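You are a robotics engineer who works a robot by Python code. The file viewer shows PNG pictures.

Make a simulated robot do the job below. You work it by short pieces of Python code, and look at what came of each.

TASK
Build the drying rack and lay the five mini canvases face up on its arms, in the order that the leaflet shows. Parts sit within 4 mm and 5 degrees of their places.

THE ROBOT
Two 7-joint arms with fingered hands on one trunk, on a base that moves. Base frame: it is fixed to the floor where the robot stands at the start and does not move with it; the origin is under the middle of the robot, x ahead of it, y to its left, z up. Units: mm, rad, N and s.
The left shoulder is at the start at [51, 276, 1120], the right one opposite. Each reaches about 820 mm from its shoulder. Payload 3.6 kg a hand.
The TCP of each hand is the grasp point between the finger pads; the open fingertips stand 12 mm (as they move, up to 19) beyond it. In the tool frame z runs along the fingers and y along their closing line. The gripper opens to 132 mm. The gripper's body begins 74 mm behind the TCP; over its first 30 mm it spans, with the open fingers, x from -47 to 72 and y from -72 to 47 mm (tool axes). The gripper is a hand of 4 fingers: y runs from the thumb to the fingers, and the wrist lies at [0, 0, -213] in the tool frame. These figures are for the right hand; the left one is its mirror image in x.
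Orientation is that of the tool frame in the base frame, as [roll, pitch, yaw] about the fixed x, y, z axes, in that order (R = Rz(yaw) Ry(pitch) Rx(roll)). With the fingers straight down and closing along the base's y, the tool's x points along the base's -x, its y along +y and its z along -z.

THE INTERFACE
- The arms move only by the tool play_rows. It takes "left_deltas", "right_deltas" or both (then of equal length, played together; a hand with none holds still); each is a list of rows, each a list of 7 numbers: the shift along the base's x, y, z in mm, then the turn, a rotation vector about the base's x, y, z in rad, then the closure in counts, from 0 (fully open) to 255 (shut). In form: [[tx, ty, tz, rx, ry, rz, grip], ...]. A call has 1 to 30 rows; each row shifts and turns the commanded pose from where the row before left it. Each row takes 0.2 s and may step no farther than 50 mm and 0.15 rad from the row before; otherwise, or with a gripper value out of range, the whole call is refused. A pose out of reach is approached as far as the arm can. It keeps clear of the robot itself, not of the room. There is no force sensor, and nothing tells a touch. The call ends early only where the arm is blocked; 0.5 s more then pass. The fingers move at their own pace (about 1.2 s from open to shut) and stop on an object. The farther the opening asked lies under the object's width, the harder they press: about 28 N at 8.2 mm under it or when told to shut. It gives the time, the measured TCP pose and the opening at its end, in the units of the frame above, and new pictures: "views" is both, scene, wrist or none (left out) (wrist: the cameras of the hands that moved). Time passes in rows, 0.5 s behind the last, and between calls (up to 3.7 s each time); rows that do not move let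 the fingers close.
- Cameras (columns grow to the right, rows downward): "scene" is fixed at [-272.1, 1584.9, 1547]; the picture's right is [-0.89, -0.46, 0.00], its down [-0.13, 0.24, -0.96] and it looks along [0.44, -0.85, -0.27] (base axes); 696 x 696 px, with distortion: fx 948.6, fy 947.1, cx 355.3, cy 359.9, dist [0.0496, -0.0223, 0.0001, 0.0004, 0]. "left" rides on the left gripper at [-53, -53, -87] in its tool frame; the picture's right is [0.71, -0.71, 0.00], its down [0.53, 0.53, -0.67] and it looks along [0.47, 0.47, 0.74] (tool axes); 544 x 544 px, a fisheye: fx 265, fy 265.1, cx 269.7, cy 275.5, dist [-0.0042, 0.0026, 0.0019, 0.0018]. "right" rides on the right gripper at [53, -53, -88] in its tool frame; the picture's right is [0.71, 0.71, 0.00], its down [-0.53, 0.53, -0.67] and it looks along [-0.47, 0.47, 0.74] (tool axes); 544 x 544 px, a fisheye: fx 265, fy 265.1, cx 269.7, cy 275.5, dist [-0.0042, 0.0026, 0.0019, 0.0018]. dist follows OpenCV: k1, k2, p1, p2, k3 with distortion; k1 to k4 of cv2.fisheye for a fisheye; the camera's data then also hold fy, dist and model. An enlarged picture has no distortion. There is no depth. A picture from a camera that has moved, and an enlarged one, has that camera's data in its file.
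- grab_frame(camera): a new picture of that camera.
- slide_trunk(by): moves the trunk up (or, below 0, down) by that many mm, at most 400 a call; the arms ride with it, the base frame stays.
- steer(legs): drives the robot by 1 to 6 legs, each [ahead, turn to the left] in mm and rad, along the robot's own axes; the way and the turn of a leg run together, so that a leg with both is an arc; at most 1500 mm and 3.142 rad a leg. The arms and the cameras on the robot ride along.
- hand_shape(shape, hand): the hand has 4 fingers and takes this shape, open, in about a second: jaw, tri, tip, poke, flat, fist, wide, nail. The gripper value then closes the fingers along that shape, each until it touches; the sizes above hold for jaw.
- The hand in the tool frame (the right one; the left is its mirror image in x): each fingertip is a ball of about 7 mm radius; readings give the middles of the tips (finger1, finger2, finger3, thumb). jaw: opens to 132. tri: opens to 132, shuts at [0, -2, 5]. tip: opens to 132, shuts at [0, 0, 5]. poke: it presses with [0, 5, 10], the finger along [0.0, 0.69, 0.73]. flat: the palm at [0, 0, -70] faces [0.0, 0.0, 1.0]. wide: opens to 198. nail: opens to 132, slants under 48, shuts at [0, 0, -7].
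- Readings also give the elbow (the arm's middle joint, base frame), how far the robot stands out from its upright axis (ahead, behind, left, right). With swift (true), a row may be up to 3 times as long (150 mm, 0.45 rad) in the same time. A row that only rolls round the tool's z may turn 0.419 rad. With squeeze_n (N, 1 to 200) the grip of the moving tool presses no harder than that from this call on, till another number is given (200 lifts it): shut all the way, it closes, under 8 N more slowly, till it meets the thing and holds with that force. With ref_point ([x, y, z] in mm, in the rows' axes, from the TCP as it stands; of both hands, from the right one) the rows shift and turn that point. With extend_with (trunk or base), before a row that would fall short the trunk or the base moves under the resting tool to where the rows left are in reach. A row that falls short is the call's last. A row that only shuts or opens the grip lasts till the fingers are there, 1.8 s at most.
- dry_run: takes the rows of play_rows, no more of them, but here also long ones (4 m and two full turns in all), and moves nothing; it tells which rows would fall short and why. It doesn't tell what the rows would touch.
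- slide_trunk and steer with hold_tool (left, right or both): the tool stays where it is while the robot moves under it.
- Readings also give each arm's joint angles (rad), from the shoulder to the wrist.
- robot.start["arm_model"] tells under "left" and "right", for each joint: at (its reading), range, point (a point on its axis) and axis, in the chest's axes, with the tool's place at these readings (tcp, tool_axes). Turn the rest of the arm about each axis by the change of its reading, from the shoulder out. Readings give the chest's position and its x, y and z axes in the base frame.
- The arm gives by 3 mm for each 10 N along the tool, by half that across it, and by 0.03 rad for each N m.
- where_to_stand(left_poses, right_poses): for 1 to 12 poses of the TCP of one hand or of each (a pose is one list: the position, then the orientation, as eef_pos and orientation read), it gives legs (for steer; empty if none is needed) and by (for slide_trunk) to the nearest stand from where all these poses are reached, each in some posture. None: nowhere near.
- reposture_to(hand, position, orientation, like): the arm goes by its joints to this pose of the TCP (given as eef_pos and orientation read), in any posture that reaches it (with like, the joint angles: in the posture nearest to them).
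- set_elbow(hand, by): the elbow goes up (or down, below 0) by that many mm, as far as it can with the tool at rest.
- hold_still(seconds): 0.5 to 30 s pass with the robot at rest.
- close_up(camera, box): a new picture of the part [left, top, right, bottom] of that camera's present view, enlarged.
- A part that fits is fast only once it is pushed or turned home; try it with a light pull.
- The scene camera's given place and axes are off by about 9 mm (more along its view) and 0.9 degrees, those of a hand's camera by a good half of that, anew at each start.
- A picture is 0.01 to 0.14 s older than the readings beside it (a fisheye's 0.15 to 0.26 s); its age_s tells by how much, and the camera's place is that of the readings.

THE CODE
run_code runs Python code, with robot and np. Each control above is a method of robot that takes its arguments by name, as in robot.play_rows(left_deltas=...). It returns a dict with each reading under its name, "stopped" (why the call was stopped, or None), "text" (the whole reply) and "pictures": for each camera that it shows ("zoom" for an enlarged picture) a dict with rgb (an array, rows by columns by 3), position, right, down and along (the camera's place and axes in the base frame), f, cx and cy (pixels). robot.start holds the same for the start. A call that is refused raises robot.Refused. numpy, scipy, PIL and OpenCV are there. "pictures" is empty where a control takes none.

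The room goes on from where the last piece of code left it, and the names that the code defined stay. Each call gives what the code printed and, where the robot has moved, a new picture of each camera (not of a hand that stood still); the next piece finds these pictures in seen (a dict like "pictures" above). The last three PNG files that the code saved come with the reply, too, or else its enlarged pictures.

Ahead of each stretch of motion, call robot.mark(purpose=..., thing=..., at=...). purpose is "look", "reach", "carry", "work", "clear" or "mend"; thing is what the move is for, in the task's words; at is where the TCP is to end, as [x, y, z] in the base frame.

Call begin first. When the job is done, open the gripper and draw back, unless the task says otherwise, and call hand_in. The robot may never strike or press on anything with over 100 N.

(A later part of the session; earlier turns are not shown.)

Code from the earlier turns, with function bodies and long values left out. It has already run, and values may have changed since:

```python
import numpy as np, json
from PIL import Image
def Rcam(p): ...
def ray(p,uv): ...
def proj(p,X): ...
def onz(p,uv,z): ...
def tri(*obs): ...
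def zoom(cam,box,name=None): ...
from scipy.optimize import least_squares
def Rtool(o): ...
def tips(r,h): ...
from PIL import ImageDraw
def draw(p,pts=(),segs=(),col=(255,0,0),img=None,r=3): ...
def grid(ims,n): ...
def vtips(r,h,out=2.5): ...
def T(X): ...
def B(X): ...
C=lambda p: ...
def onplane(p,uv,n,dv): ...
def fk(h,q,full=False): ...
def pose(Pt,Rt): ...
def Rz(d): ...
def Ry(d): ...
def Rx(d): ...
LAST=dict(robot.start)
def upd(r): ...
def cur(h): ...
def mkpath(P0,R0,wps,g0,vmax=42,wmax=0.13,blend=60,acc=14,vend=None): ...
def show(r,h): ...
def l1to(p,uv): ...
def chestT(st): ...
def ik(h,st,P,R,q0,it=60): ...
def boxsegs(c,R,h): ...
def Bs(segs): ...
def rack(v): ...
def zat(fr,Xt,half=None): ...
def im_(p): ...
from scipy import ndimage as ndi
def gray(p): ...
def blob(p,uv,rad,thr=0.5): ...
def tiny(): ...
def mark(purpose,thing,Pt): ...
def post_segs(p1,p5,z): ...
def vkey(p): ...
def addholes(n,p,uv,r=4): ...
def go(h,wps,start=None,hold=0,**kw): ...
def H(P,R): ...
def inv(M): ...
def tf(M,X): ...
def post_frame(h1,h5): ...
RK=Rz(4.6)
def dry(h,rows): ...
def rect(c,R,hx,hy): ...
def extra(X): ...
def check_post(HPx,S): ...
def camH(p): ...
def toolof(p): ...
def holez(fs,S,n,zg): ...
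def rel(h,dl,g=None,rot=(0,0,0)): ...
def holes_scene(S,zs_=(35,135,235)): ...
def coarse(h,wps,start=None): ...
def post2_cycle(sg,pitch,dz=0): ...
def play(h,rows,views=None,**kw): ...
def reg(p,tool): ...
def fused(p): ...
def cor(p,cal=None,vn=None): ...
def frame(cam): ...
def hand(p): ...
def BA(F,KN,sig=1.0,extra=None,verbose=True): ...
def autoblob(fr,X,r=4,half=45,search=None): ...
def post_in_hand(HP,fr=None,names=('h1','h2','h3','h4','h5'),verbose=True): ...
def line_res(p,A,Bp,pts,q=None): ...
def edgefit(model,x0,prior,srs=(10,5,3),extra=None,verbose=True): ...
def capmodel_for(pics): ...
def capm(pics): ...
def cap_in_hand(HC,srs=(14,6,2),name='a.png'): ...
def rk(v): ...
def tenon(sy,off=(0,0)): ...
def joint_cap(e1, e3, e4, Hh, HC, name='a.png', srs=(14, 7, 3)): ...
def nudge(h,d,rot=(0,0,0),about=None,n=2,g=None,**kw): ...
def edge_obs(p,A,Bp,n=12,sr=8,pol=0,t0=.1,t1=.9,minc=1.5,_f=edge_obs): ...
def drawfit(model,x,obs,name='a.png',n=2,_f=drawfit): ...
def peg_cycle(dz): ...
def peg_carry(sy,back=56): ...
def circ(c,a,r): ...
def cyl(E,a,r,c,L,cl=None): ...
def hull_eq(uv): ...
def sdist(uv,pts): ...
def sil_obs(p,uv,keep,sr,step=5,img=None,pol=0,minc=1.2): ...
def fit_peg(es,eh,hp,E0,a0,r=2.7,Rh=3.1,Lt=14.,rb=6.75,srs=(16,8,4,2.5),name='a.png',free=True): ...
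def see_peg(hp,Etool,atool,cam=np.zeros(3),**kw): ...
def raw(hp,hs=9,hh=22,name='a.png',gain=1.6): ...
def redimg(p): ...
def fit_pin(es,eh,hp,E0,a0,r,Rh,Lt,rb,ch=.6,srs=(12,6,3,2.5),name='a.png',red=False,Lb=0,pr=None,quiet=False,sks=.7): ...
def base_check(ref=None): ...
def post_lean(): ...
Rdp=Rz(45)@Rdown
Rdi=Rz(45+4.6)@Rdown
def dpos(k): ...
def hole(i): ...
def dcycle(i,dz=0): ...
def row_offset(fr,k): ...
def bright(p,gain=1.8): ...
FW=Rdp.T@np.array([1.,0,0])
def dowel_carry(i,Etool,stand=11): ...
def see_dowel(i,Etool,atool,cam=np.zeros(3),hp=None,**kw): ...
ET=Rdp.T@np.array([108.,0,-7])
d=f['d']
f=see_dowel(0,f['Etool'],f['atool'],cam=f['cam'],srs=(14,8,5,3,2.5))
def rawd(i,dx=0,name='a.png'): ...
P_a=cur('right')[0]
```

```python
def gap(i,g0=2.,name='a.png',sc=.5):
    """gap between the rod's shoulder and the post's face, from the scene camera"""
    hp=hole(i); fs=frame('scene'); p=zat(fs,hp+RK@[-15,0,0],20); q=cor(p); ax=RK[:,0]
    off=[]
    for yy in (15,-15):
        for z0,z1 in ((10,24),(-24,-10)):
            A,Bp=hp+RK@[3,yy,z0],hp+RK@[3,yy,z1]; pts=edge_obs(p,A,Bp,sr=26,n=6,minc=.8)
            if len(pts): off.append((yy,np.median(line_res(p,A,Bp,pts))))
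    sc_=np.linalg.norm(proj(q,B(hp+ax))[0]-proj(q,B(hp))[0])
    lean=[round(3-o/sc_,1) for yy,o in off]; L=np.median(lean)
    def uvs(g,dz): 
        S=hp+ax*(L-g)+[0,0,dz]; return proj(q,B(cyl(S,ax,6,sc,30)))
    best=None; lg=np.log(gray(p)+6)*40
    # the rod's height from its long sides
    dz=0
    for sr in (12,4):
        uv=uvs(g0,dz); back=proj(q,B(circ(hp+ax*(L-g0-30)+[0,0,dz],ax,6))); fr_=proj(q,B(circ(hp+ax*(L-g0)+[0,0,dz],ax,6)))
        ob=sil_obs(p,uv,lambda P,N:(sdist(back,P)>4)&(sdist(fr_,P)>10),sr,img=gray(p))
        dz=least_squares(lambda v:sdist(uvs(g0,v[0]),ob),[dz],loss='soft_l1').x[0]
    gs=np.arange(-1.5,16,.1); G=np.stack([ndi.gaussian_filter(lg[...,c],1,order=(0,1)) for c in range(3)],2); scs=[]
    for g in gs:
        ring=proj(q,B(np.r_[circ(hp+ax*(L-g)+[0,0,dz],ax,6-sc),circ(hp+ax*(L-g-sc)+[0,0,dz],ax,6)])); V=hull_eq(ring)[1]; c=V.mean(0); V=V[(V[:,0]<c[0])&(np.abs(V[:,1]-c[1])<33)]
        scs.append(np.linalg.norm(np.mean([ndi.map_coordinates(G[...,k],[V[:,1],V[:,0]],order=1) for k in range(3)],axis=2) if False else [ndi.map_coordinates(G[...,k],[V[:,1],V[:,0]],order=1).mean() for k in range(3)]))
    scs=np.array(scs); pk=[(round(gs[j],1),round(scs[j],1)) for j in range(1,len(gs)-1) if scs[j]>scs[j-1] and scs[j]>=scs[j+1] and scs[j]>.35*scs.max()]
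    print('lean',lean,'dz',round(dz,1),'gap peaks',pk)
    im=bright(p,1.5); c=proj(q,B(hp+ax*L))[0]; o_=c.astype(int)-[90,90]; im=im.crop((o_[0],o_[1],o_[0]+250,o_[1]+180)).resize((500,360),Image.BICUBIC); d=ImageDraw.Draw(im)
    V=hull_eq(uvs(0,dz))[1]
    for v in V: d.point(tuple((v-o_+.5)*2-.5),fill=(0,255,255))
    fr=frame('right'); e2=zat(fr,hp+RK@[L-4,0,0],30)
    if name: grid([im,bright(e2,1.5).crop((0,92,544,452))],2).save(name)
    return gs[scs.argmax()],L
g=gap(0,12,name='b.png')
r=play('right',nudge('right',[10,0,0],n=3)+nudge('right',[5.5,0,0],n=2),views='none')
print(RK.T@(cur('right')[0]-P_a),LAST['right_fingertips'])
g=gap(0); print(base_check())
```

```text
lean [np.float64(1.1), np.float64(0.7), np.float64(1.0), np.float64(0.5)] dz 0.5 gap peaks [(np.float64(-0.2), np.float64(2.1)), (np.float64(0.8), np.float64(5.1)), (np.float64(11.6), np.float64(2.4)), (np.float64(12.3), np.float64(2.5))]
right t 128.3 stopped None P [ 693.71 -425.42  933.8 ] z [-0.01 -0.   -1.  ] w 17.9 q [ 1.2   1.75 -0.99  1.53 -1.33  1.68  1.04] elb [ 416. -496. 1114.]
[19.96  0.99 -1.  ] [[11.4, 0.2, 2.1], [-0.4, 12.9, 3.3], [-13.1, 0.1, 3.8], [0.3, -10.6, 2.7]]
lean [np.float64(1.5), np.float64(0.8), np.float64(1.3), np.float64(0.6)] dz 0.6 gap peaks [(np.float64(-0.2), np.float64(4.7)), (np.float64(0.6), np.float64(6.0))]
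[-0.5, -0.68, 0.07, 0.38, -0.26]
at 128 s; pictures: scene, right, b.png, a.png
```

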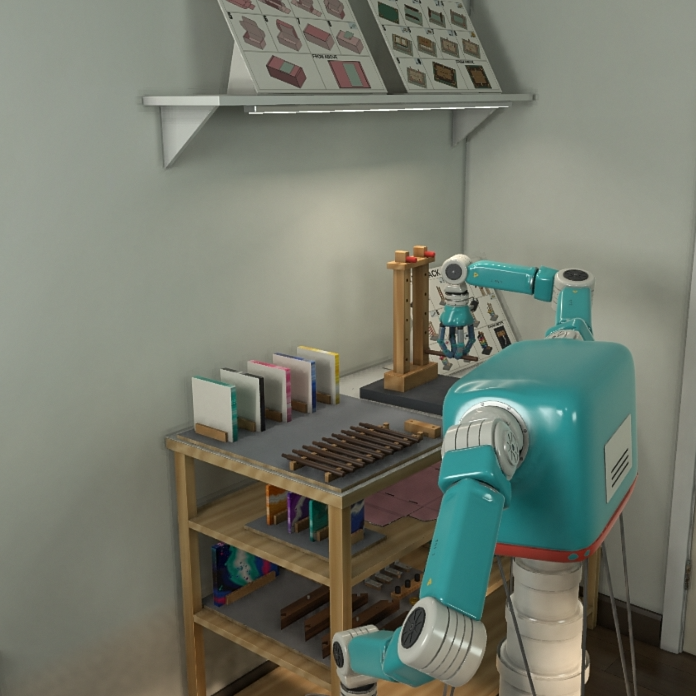

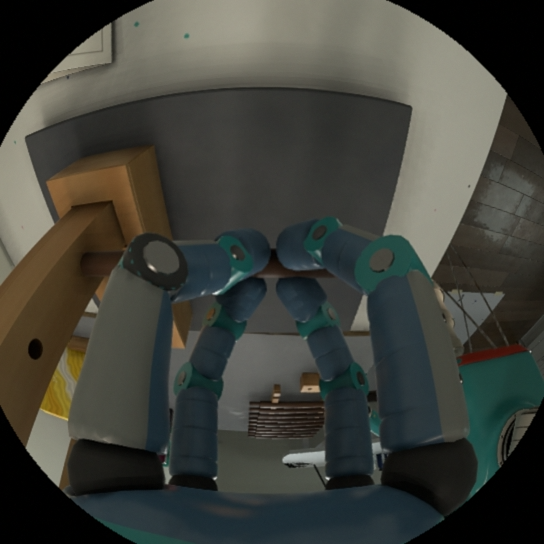

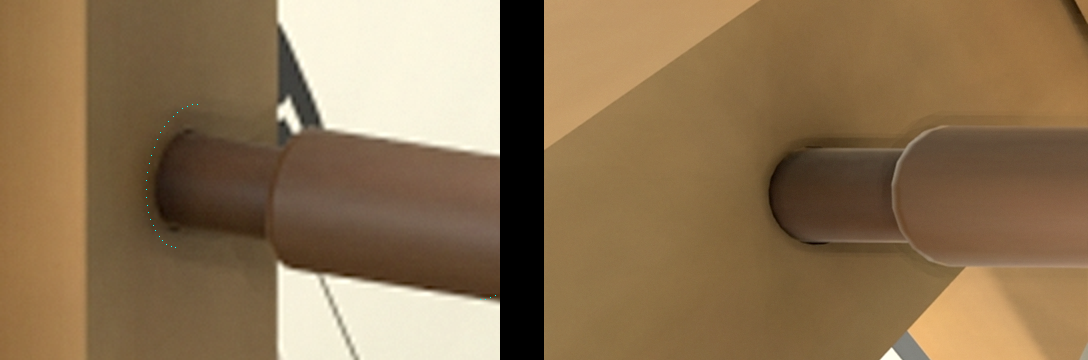

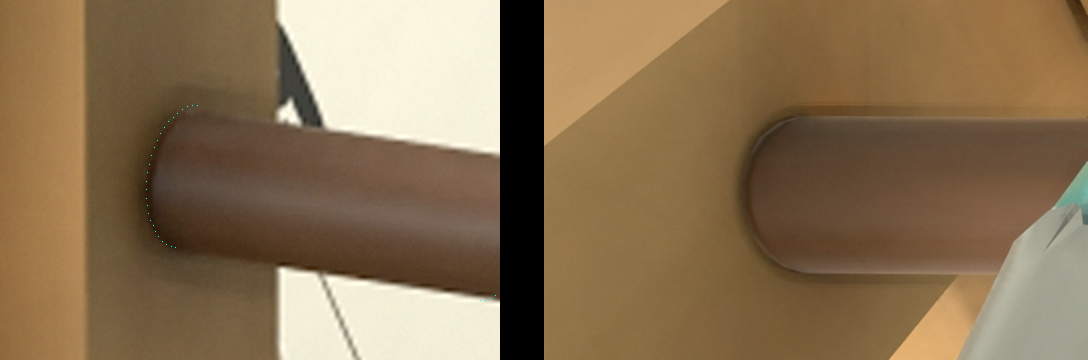

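```python
r=play('right',nudge('right',[-9,0,0],n=3),views='none')
print(RK.T@(cur('right')[0]-P_a))
g=gap(0)
def to_next(i):
    """open, lift off the placed arm and go to the hover over arm i in the tray"""
    mark('clear','arm %d'%i,cur('right')[0]+[0,0,45])
    play('right',[rel('right',RK@[1,0,0],g=200)],views='none')
    P0,R0=cur('right'); G=dpos(i)+[0,0,7.5]; side=RK@[0,1,0]
    W1=P0+RK@[-6,0,42]; W2=W1+RK@[-45,0,0]; W2=W2+side*((rk([0,125,0])-W2)@side); W2[2]=P0[2]+38
    wps=[(W1,R0,200),(W2,Rdp,204),(G+[0,0,62],Rdp),(G+[0,0,28],Rdp)]
    rows,tj=mkpath(P0,R0,wps,200,blend=[18,60,17],acc=12,vend=9)
    mark('reach','arm %d'%(i+1),G)
    return play('right',rows) if dry('right',rows) else None
if g[0]<1.2:
    r=to_next(1)
    fs=frame('scene'); e=zat(fs,hole(0)+RK@[-60,0,0],45)
    draw(cor(e),segs=[(B(hole(0)),B(hole(0)+RK@[-150,0,0]))],img=bright(e,1.4)).save('b.png')
```

```text
right t 129.4 stopped None P [ 691.14 -426.3   933.  ] z [ 0.01 -0.   -1.  ] w 17.7 q [ 1.19  1.78 -0.98  1.57 -1.32  1.65  1.05] elb [ 412. -498. 1116.]
[17.32  0.31 -1.8 ]
lean [np.float64(-1.3), np.float64(-0.6), np.float64(-1.4), np.float64(-0.8)] dz 0.4 gap peaks [(np.float64(-0.9), np.float64(4.1)), (np.float64(0.6), np.float64(5.9))]
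right t 130.1 stopped None P [ 690.01 -426.76  935.2 ] z [ 0.   -0.01 -1.  ] w 22.5 q [ 1.19  1.78 -0.98  1.57 -1.32  1.66  1.05] elb [ 409. -497. 1117.]
15 rows; every row is in reach
right t 133.8 stopped None P [589.35 -51.58 881.1 ] z [-0.01  0.01 -1.  ] w 26.7 q [ 1.53  1.03 -1.12  2.09 -1.42  1.63  2.39] elb [ 574. -340. 1069.]
at 134 s; pictures: scene, right, a.png, b.png
```

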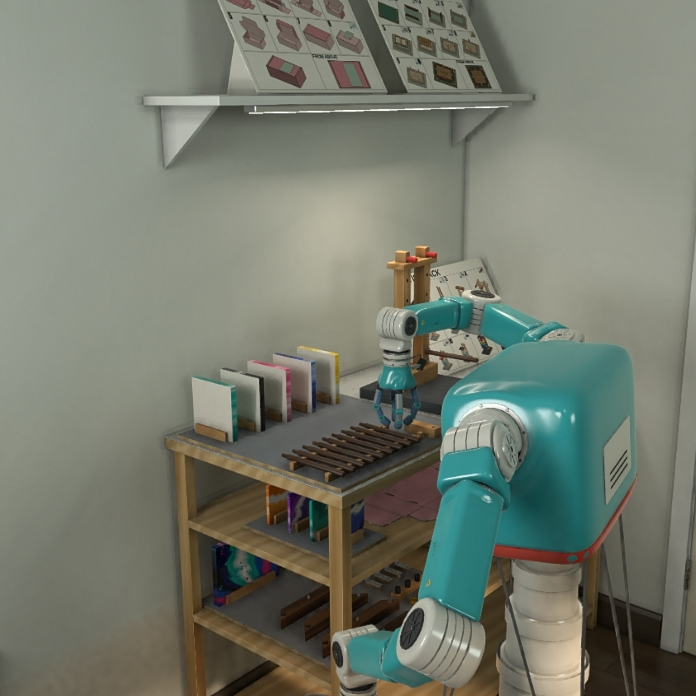

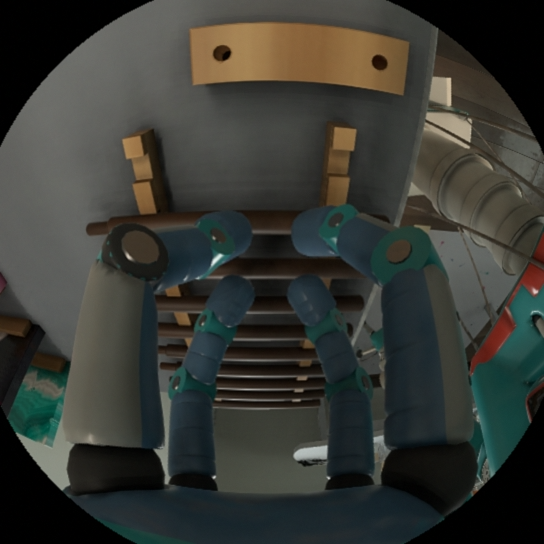

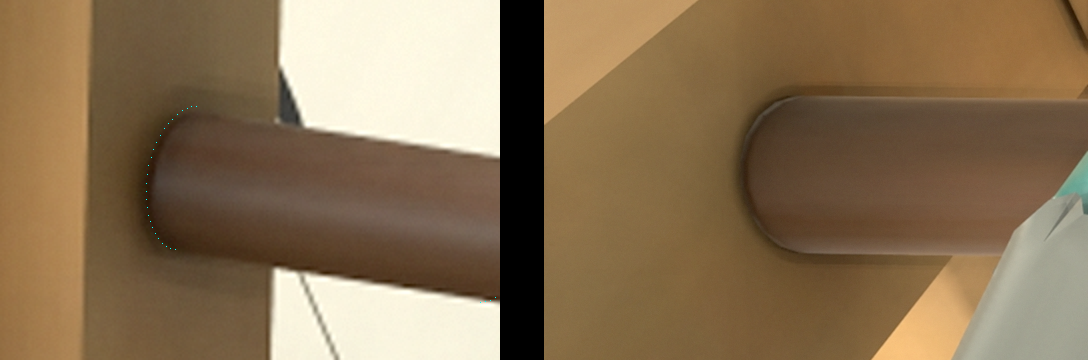

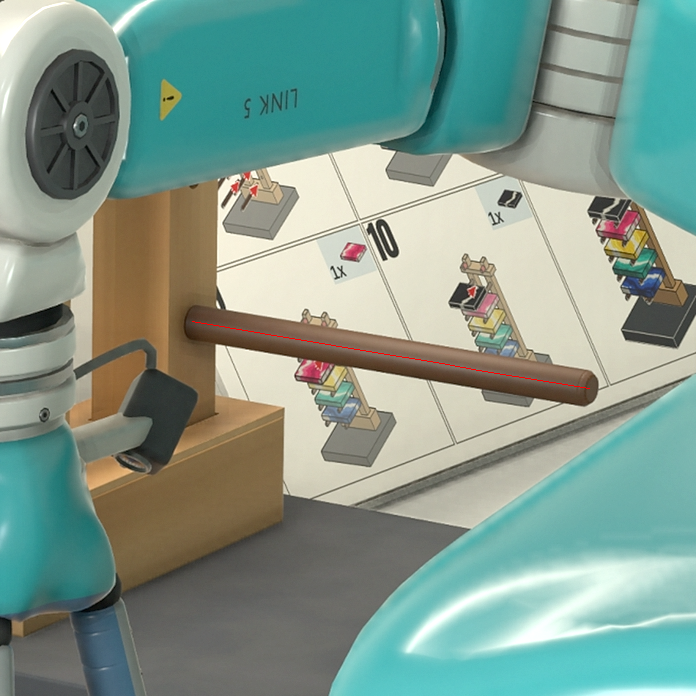

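```python
def shoulder():
    return T(np.array(LAST['chest position'])+np.array(LAST['chest axes']).T@[38.9,-276,22.8])
def elbow_for(S,W,sw):
    d=np.linalg.norm(W-S); u=(W-S)/d; a=(313**2-289**2+d*d)/(2*d); rr=np.sqrt(max(313**2-a*a,0))
    o=np.cross(u,[0,0,1.]); o/=np.linalg.norm(o); up=np.cross(o,u)
    return S+u*a+rr*(o*np.cos(np.radians(sw))+up*np.sin(np.radians(sw)))
def segd(A,Bp,P):
    t=np.clip((P-A)@(Bp-A)/((Bp-A)@(Bp-A)),0,1); return np.linalg.norm(P-A-t[:,None]*(Bp-A),axis=1)
def rack_pts(n,ncanv=0):
    P=[]
    for i in range(n): P+=[hole(i)+RK@[-s,0,0] for s in np.arange(0,151,10)]
    for sy in(1,-1): P+=[rk([a,45*sy+b,z]) for a in(-9,9) for b in(-9,9) for z in np.arange(40,341,20)]+[rk([-34,45*sy,326])]
    P+=[rk([a,b,313]) for a in(-19,19) for b in(-69,0,69)]
    for l in range(ncanv): P+=[rk([a,b,88+50*l]) for a in np.linspace(-146,-28,6) for b in(-58,0,58)]
    return np.array(P)
def armclear(tj,pts,S=None,sws=(-12,0,12)):
    S=shoulder() if S is None else S; best=(1e9,)
    for j,(p,R) in enumerate(tj):
        W=p-213*R[:,2]
        for sw in sws:
            E=elbow_for(S,W,sw)
            c=min(segd(S,E,pts).min()-50,np.linalg.norm(pts-E,axis=1).min()-62,segd(E,W,pts).min()-48)-6
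            if c<best[0]: best=(round(float(c)),j,sw,E.round().tolist())
    return best
print(shoulder(),elbow_for(shoulder(),cur('right')[0]+[0,0,213],0),T(LAST['right_elbow']))
def dowel_carry(i,Etool,stand=9,start=None):
    hp=hole(i); P0,R0=start or cur('right'); tcp=hp-RK@[stand,0,0]-Rdi@Etool
    zc=tcp[2]; side=RK@[0,1,0]; far=tcp+RK@[-32,0,0]
    mid=far+side*((rk([0,115,0])-far)@side); mid[2]=zc+2
    wps=[(P0+[0,0,48],R0,255)]; bl=[22]
    if i>=6: wps.append((np.array([595,25,zc-5]),Rdp)); bl.append(70)
    wps+=[(mid,Rdi),(far+side*12,Rdi),(tcp,Rdi)]; bl+=[50,20]
    return mkpath(P0,R0,wps,255,blend=bl,acc=10,vend=7,vmax=40)
def next_path(i,start=None):
    P0,R0=start or cur('right'); G=dpos(i)+[0,0,7.5]; side=RK@[0,1,0]
    W1=P0+RK@[-6,0,42]; W2=W1+RK@[-45,0,0]; W2=W2+side*((rk([0,125,0])-W2)@side); W2[2]=P0[2]+38
    wps=[(W1,R0,200),(W2,Rdp,204)]; bl=[18,60]
    if i>=6: wps.append((np.array([595,25,P0[2]+15]),Rdp)); bl.append(70)
    wps+=[(G+[0,0,62],Rdp),(G+[0,0,28],Rdp)]; bl.append(17)
    return mkpath(P0,R0,wps,200,blend=bl,acc=12,vend=9)
for i in range(1,10):
    _,t1=next_path(i,(hole(i-1)+RK@[-89,0,9],Rdi)); _,t2=dowel_carry(i,ET,start=(dpos(i)+[0,0,7.5],Rdp))
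    print(i,armclear(t1,rack_pts(i)),armclear(t2,rack_pts(i)))
def pick_dowel(i):
    fr=frame('right'); x=row_offset(fr,i); Hh=hand(fr)
    # the row fit trades y against z along the line of sight: keep the known height
    cam=T(cor(fr)['position']); c=dpos(i); dy=x[0]+x[1]*(c[1]-cam[1])/(cam[2]-c[2])*0.5
    print('row',x,'dy',round(dy,2))
    if abs(dy)>2.5 or abs(x[1])>4: print('CHECK'); return False
    G=dpos(i)+[0,dy,7.5+0.3*(x[1]+1.6)]
    rows,tj=mkpath(Hh[:3,3],Hh[:3,:3],[(G+[0,0,18],Rdp),(G,Rdp)],204,vmax=10,acc=6,vend=5,blend=4)
    r=play('right',rows+[rel('right',[0,0,0],g=255)],views='none'); print(LAST['right_fingertips'])
    return 16.5<LAST['right_gripper_width']<21
ET=Rdp.T@np.array([107.,0.8,-8.5])
if pick_dowel(1):
    rows,tj=dowel_carry(1,ET)
    if dry('right',rows):
        mark('carry','arm 2',hole(1)+RK@[-90,0,8])
        r=play('right',rows,views='none')
        f=see_dowel(1,ET,FW,srs=(30,22,14,8,4,2.5),ch=1.0)
```

```text
[ 285.9  -219.11 1039.52] [ 573.36 -339.13 1070.01] [ 573.61 -339.65 1068.8 ]
1 (20, 0, -12, [428.0, -497.0, 1063.0]) (48, 13, 12, [411.0, -487.0, 1142.0])
2 (19, 0, -12, [455.0, -482.0, 1060.0]) (32, 0, -12, [586.0, -303.0, 1009.0])
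3 (23, 0, 12, [411.0, -478.0, 1162.0]) (45, 15, -12, [440.0, -488.0, 1082.0])
4 (22, 0, -12, [460.0, -474.0, 1089.0]) (25, 4, -12, [587.0, -303.0, 1051.0])
5 (43, 12, -12, [585.0, -306.0, 1073.0]) (30, 5, -12, [587.0, -302.0, 1057.0])
6 (50, 9, -12, [573.0, -309.0, 1126.0]) (66, 10, -12, [559.0, -333.0, 1141.0])
7 (78, 9, -12, [539.0, -358.0, 1160.0]) (62, 11, -12, [549.0, -355.0, 1141.0])
8 (43, 9, -12, [565.0, -297.0, 1157.0]) (55, 12, -12, [552.0, -319.0, 1171.0])
9 (75, 10, -12, [546.0, -309.0, 1189.0]) (56, 12, -12, [556.0, -306.0, 1171.0])
edges [(5, -0.7), (5, 0.3), (5, -0.8), (4, 1.1), (5, 0.2), (4, 0.5), 0, (5, -0.5)]
row [-2.11  1.13] dy -1.76
right t 136.3 stopped None P [590.48 -52.97 853.9 ] z [ 0.01  0.   -1.  ] w 16.2 q [ 1.48  1.03 -1.15  2.11 -1.49  1.59  2.4 ] elb [ 577. -340. 1058.]
[[11.7, 0.4, 3.7], [0.1, 14.4, 4.2], [-14.2, 0.2, 4.0], [-0.1, -11.1, 3.7]]
at 136 s; pictures: scene, right, 629_zoom.png, 630_zoom.png
```

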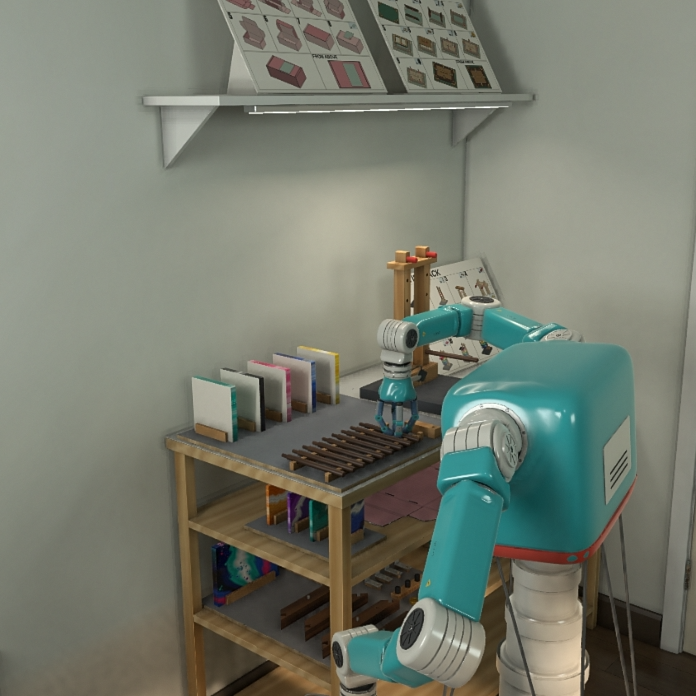

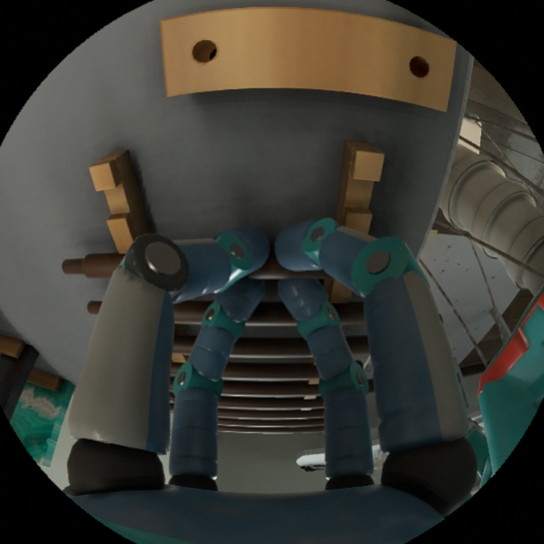

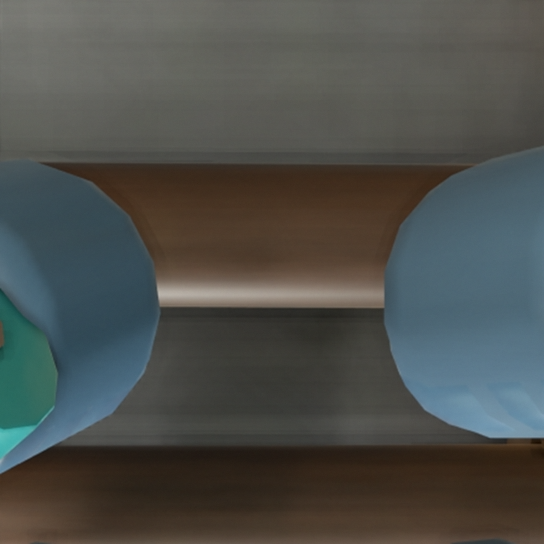

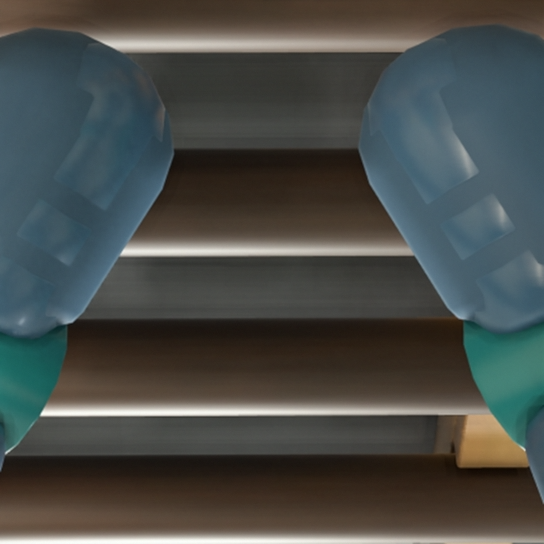

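```python
rows,tj=dowel_carry(1,ET)
if dry('right',rows):
    mark('carry','arm 2',hole(1)+RK@[-90,0,8])
    r=play('right',rows,views='none')
    f=see_dowel(1,ET,FW,srs=(30,22,14,8,4,2.5),ch=1.0)
    grid([bright(p,1.5) for p in f['e']],2).save('b.png')
```

```text
14 rows; every row is in reach
right t 139.4 stopped None P [ 658.86 -340.58  933.7 ] z [-0. -0. -1.] w 16.2 q [ 1.27  1.76 -0.98  1.85 -1.28  1.65  1.37] elb [ 414. -496. 1119.]
tip-hole [-11.77   1.13  -2.09] axis deg [-0.12 -0.8 ] cam [-2.1  0.7  2.2] hole [ 0.4 -0.9  2.5] r [3.98 4.1 ] [[(37, 0.7), (10, 0.4), (54, 0.2)], [(92, 0.4), (101, 0.1), (49, 0.2)]]
  cam [-2.11  0.72  2.15] tip in hand [107.18   2.72 -10.31]
at 139 s; pictures: scene, right, a.png, b.png
```

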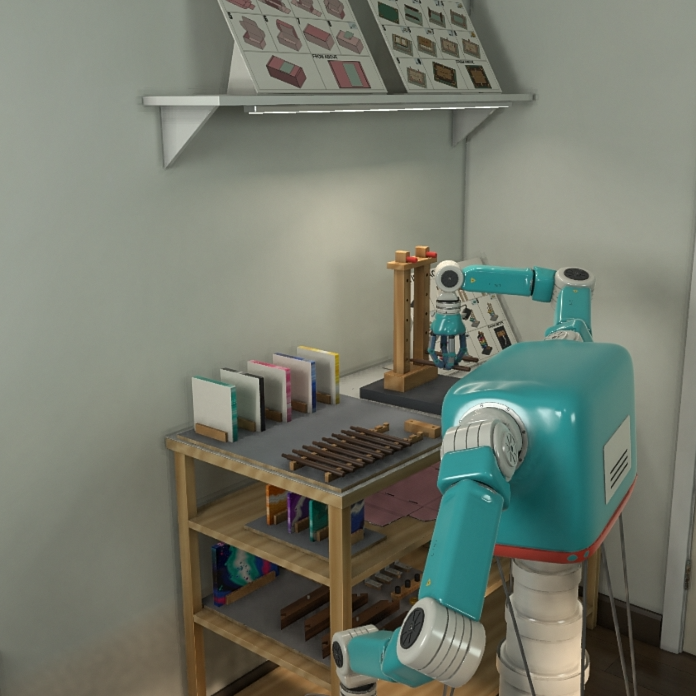

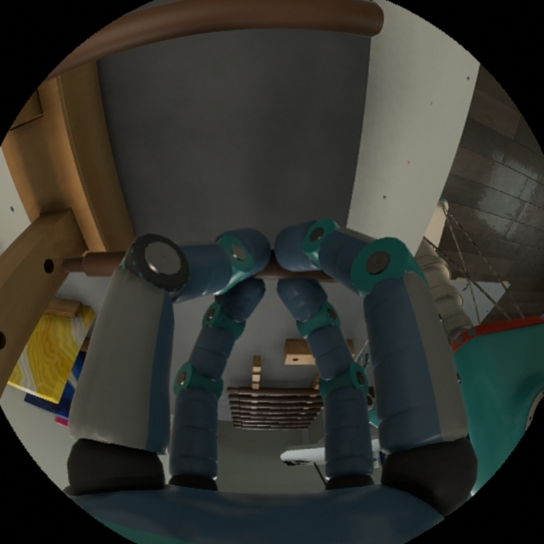

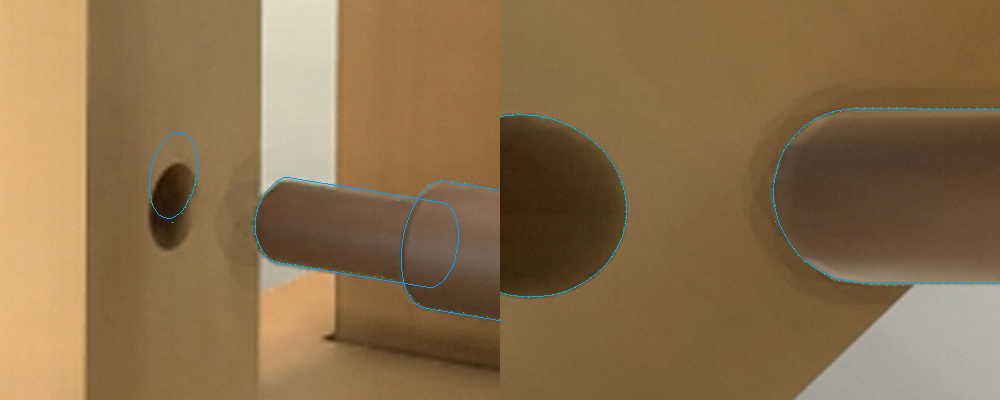

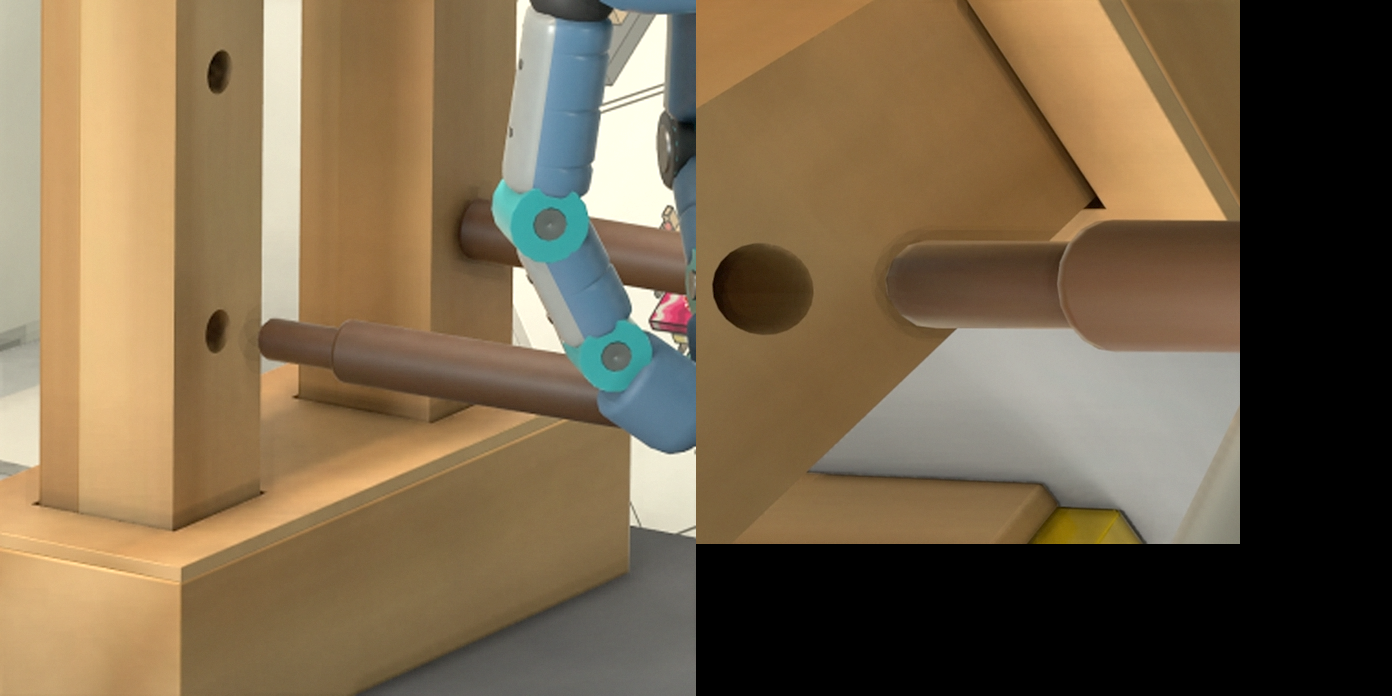

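```python
def outline(uv,keep,step=4):
    eq,V=hull_eq(uv); V2=np.r_[V,V[:1]]; sl=np.r_[0,np.cumsum(np.linalg.norm(np.diff(V2,axis=0),axis=1))]
    ss=np.arange(0,sl[-1],step); P=np.c_[np.interp(ss,sl,V2[:,0]),np.interp(ss,sl,V2[:,1])]
    N=eq[(P@eq[:,:2].T+eq[:,2]).argmax(1),:2]; k=keep(P,N); return P[k],N[k]
def grads(p):
    if 'gr' not in p:
        s=np.sqrt(gray(p)+4)*12
        p['gr']=(np.stack([ndi.gaussian_filter(s[...,c],.7,order=(0,1)) for c in range(3)],2),np.stack([ndi.gaussian_filter(s[...,c],.7,order=(1,0)) for c in range(3)],2)); p['sq']=s
    return p['gr']
def best_shift(p,P,N,R,pol=0,clip=4.):
    gx,gy=grads(p); n=gx.shape[0]; sh=np.arange(-R,R+1); Pi=np.round(P).astype(int)
    ok=(Pi.min(1)>R)&(Pi.max(1)<n-R-1); Pi,N=Pi[ok],N[ok]
    if len(Pi)<5: return np.zeros(2)
    w=np.where(np.abs(N[:,0])>.4,2.,1.); S=np.zeros((2*R+1,2*R+1))
    for (u,v),nn,ww in zip(Pi,N,w):
        g=gx[v-R:v+R+1,u-R:u+R+1]*nn[0]+gy[v-R:v+R+1,u-R:u+R+1]*nn[1]
        S+=ww*np.clip(np.linalg.norm(g,axis=2) if pol==0 else pol*g.sum(2)/1.73,-clip,clip)
    iy,ix=np.unravel_index(S.argmax(),S.shape); return np.array([sh[ix],sh[iy]],float)
DM=dict(r=3.93,c=.9,cl=.9,Lt=18.,sc=.5,rb=6.,Rh=4.1)
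def fit_dowel(es,eh,hp,E0,a0,Rs=(7,16,30,30),free=(),name='a.png',apr=.02):
    qs,qh=cor(es),cor(eh); ax=RK[:,0]
    for p in(es,eh): grads(p)
    def geo(x):
        m=dict(DM); m.update(zip(free,x[11:]))
        a=a0+RK@[0,x[3],x[4]]; a=a/np.linalg.norm(a); E=E0+RK@x[:3]; Hc=hp+RK@x[8:11]; o=[]
        for q,sh,Lb in ((qs,0,45),(qh,RK@x[5:8],22)):
            S=E-a*m['Lt']
            o.append((proj(q,B(cyl(E,a,m['r'],m['c'],m['Lt'],m['cl'])-sh)),proj(q,B(circ(Hc,ax,m['Rh'])-sh)),proj(q,B(cyl(S,a,m['rb'],m['sc'],Lb)-sh)),proj(q,B(circ(S-a*Lb,a,m['rb'])-sh))))
        return o,E,a,Hc
    x0=np.r_[np.zeros(11),[DM[k] for k in free]]; pr=np.r_[3,3,3,apr,apr,1.5,1.5,1.5,.7,.7,.25,[.5]*len(free)]; x=x0.copy()
    for it in range(3):
        o,*_=geo(x); obs=[]
        for j,(p,(cu,hu,bo,be)) in enumerate(zip((es,eh),o)):
            sd_=np.zeros(2); sh_=np.zeros(2)
            if it==0:
                a1=outline(cu,lambda P,N:sdist(bo,P)>4); a2=outline(bo,lambda P,N:sdist(be,P)>4,step=5)
                sd_=best_shift(p,np.r_[a1[0],a2[0]],np.r_[a1[1],a2[1]],Rs[1] if j==0 else Rs[3])
                sh_=best_shift(p,*outline(hu,lambda P,N:sdist(cu+sd_,P)>6,step=3),Rs[0] if j==0 else Rs[2],pol=1)
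            cu,bo,be,hu=cu+sd_,bo+sd_,be+sd_,hu+sh_; sr=(4,3,2.5)[it]
            oc=sil_obs(p,cu,lambda P,N:(sdist(bo,P)>4)&((sdist(hu,P)>2)|(sdist(hu,P)<-3)),sr,img=p['sq'],step=4,minc=.6)
            oh=sil_obs(p,hu,lambda P,N:sdist(cu,P)>4,sr,step=3,pol=1,img=p['sq'],minc=.6)
            ob=sil_obs(p,bo,lambda P,N:(sdist(be,P)>4),sr,img=p['sq'],step=5,minc=.6)
            obs.append((oc,oh,ob))
        def res(y):
            o,*_=geo(y); r_=[(y-x0)/pr]
            for w,(cu,hu,bo,_),(oc,oh,ob) in zip((.8,.55),o,obs): r_+=[sdist(cu,oc)*w,sdist(hu,oh)*w,sdist(bo,ob)*w*.8]
            return np.concatenate(r_)
        if it==0: x=least_squares(res,x,x_scale=pr).x
        x=least_squares(res,x,loss='soft_l1',x_scale=pr).x
    o,E,a,Hc=geo(x); ims=[]; info=[]
    for p,(cu,hu,bo,_),(oc,oh,ob),z in zip((es,eh),o,obs,(2,1)):
        w_,h_=500//z,300//z; c=np.array([(hu[:,0].min()+cu[:,0].max())/2+10,(cu.mean(0)+hu.mean(0))[1]/2]); W_=p['rgb'].shape[0]
        o_=np.clip(c-[w_/2,h_/2],0,[W_-w_,W_-h_]).astype(int)
        im=bright(p,1.6).crop((o_[0],o_[1],o_[0]+w_,o_[1]+h_)).resize((500,300),Image.BICUBIC); d=ImageDraw.Draw(im)
        tr=lambda v:tuple((np.array(v)-o_+.5)*z-.5)
        for uv in (cu,hu,bo): V=hull_eq(uv)[1]; d.line([tr(v) for v in np.r_[V,V[:1]]],fill=(0,160,255))
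        for v in np.r_[oc,oh,ob]: d.point(tr(v),fill=(0,255,0))
        ims.append(im); info+=[(len(q_),round(float(np.median(np.abs(sdist(uv,q_)))),1)) if len(q_) else (0,9) for uv,q_ in ((cu,oc),(hu,oh),(bo,ob))]
    if name: grid(ims,2).save(name)
    print('tip-hole',RK.T@(E-Hc),'axis deg',np.degrees((RK.T@a)[1:]),'cam',x[5:8].round(1),'hole',x[8:11].round(1),x[11:] if free else '',' '.join('%d/%.1f'%t for t in info))
    good=all(n>=12 and e<1.0 for n,e in info) and abs(x[10])<.8
    return dict(d=RK.T@(E-Hc),a=a,E=E,Eh=E-RK@x[5:8],x=x,H=Hc,ims=ims,good=good)
def see_dowel(i,Etool,atool,Ew=None,hp=None,**kw):
    hp=hole(i) if hp is None else hp
    fs=frame('scene'); fr=frame('right'); Hh=hand(fr)
    E0=tf(Hh,Etool); e1=zat(fs,E0+RK@[-18,0,0],26); e2=zat(fr,E0+RK@[-8,0,0],34)
    sh=np.zeros(3) if Ew is None else Ew-E0
    e2['M']=H(B(sh),np.eye(3))@fused(e2); E0=E0+sh; Hh=H(sh,np.eye(3))@Hh
    f=fit_dowel(e1,e2,hp,E0,Hh[:3,:3]@atool,**kw)
    f['Etool']=tf(inv(Hh),f['Eh']); f['atool']=Hh[:3,:3].T@f['a']; f['e']=(e1,e2); print('  tip in hand',Rdp@f['Etool'],'good',f['good']); return f
f=see_dowel(1,ET,FW,Rs=(7,22,45,45),name='b.png')
f2=see_dowel(1,f['Etool'],f['atool'],Ew=f['E'],free=('r','c','cl','Lt','sc','rb','Rh'))
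```

```text
tip-hole [-11.98   0.67  -1.43] axis deg [-0.01 -0.77] cam [-1.3 -0.1  1.2] hole [ 1.4 -1.6  1.4]  42/0.5 18/0.3 93/0.4 78/0.7 93/0.1 74/0.5
  tip in hand [107.12   2.36  -9.78] good False
tip-hole [-11.68   0.55  -1.57] axis deg [ 0.29 -0.77] cam [ 0.2  0.9 -0.2] hole [ 0.6 -0.8  1.6] [ 3.82  0.96  1.06 18.21  0.25  5.94  3.9 ] 44/0.4 17/0.7 92/0.5 88/0.3 27/1.1 85/0.3
  tip in hand [106.49   2.23  -9.51] good False
at 139 s; pictures: b.png, a.png
```

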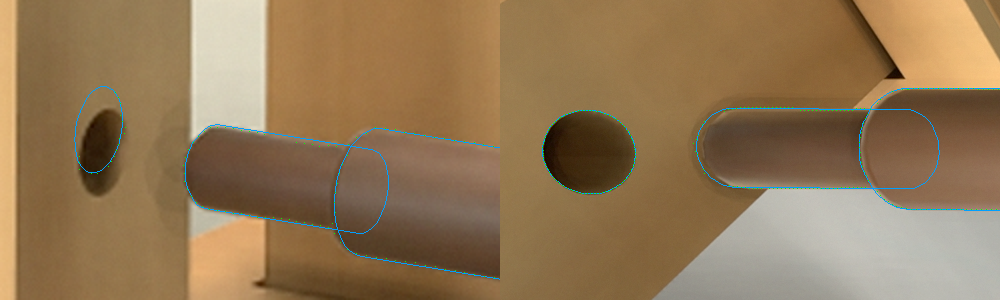

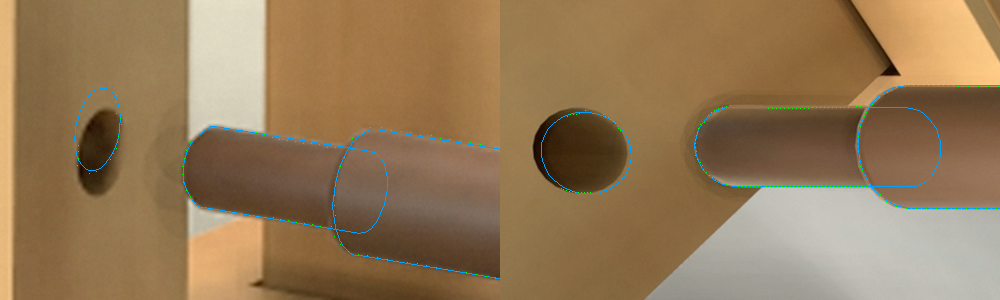

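```python
r=upd(robot.hold_still(seconds=0.5)); show(r,'right')
f=see_dowel(1,ET,FW,Rs=(7,22,45,45),name='b.png')
f2=see_dowel(1,f['Etool'],f['atool'],Ew=f['E'],free=('r','c','cl','Lt','sc','rb','Rh'))
```

```text
right t 139.9 stopped None P [ 658.6  -340.33  933.8 ] z [-0. -0. -1.] w 16.2 q [ 1.27  1.76 -0.98  1.85 -1.28  1.65  1.37] elb [ 418. -493. 1118.]
tip-hole [-9.91 -1.46  0.27] axis deg [ 0.25 -0.52] cam [-0.9 -0.8  1.1] hole [-0.3  0.2 -0.3]  38/0.5 30/0.3 91/0.3 75/1.0 89/0.7 77/0.4
  tip in hand [107.3    2.64  -9.93] good False
tip-hole [-10.14  -1.29   0.12] axis deg [ 0.34 -0.66] cam [ 0.2  0.2 -0.1] hole [-0.4  0.2 -0.2] [ 3.82  0.82  0.84 18.19  0.14  5.96  4.15] 44/0.3 33/0.3 94/0.5 87/0.3 91/0.1 85/0.2
  tip in hand [106.84   2.65  -9.95] good True
at 140 s; pictures: scene, b.png, a.png
```

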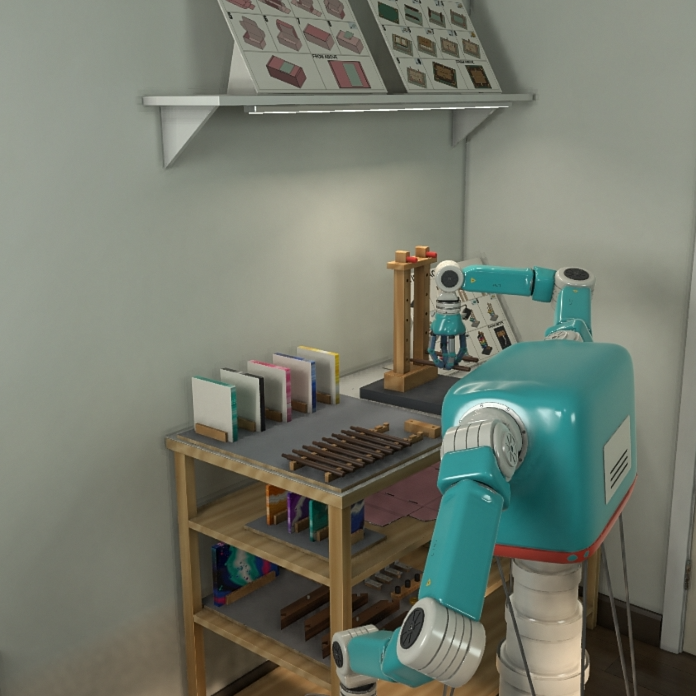

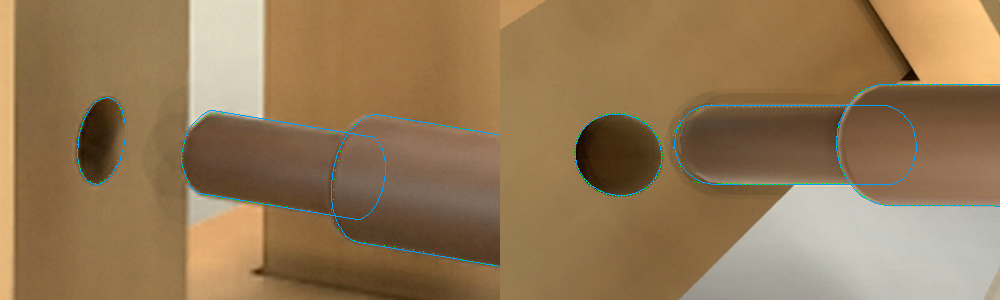

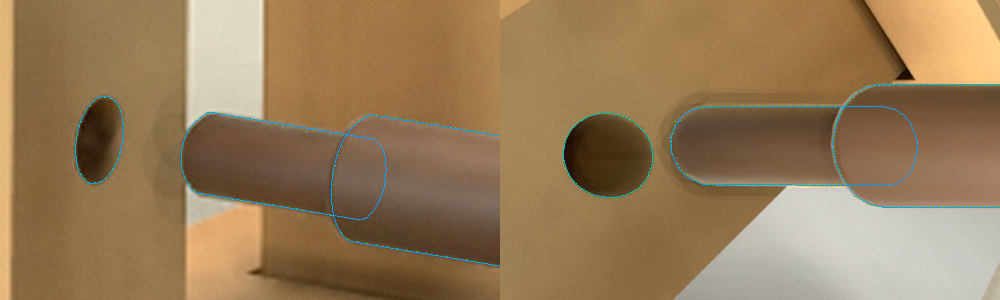

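```python
DM.update(r=3.87,c=.85,cl=.85,Lt=18.1,sc=.25,rb=5.97,Rh=4.13)
def rest(n=2,g=None): return [rel('right',[0,0,0],g=g)]*n
def approach(i,f,stand=2.5):
    d=f['d']; mv=np.array([-stand-d[0],-d[1],-d[2]])
    play('right',nudge('right',mv,n=2)+rest(),views='none')
    return see_dowel(i,f['Etool'],f['atool'],Ew=f['E']+RK@mv,Rs=(6,10,22,8),apr=.008)
def enter(i,f,depth=7):
    d=f['d']; mark('work','arm %d into its hole'%(i+1),cur('right')[0]+RK@[-d[0]+18,0,0])
    play('right',nudge('right',[max(-d[0]-1.2,0),-d[1],-d[2]],n=1)+nudge('right',[1.2+depth,0,0],n=3)+rest(1),views='none')
f=approach(1,f2)
if f['good'] and np.hypot(*f['d'][1:])<.8:
    P_a=cur('right')[0]; enter(1,f); g=gap(1,11,name='b.png')
```

```text
right t 140.8 stopped None P [ 667.29 -337.46  933.6 ] z [-0. -0. -1.] w 16.2 q [ 1.28  1.73 -0.98  1.81 -1.29  1.67  1.37] elb [ 425. -490. 1114.]
tip-hole [-2.16 -0.    0.59] axis deg [ 0.37 -0.81] cam [-0.4 -0.5  1.3] hole [-0.3  0.1 -0.2]  40/0.7 23/0.2 93/0.4 85/0.4 49/0.3 86/0.3
  tip in hand [107.69   3.03 -10.54] good True
right t 142.1 stopped None P [ 676.09 -336.52  933.6 ] z [-0. -0. -1.] w 16.2 q [ 1.28  1.7  -0.98  1.78 -1.31  1.68  1.36] elb [ 432. -487. 1109.]
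lean [np.float64(0.7), np.float64(0.4), np.float64(0.5), np.float64(0.2)] dz 0.4 gap peaks [(np.float64(0.9), np.float64(5.3)), (np.float64(11.7), np.float64(4.8)), (np.float64(12.4), np.float64(2.3))]
at 142 s; pictures: scene, right, a.png, b.png
```

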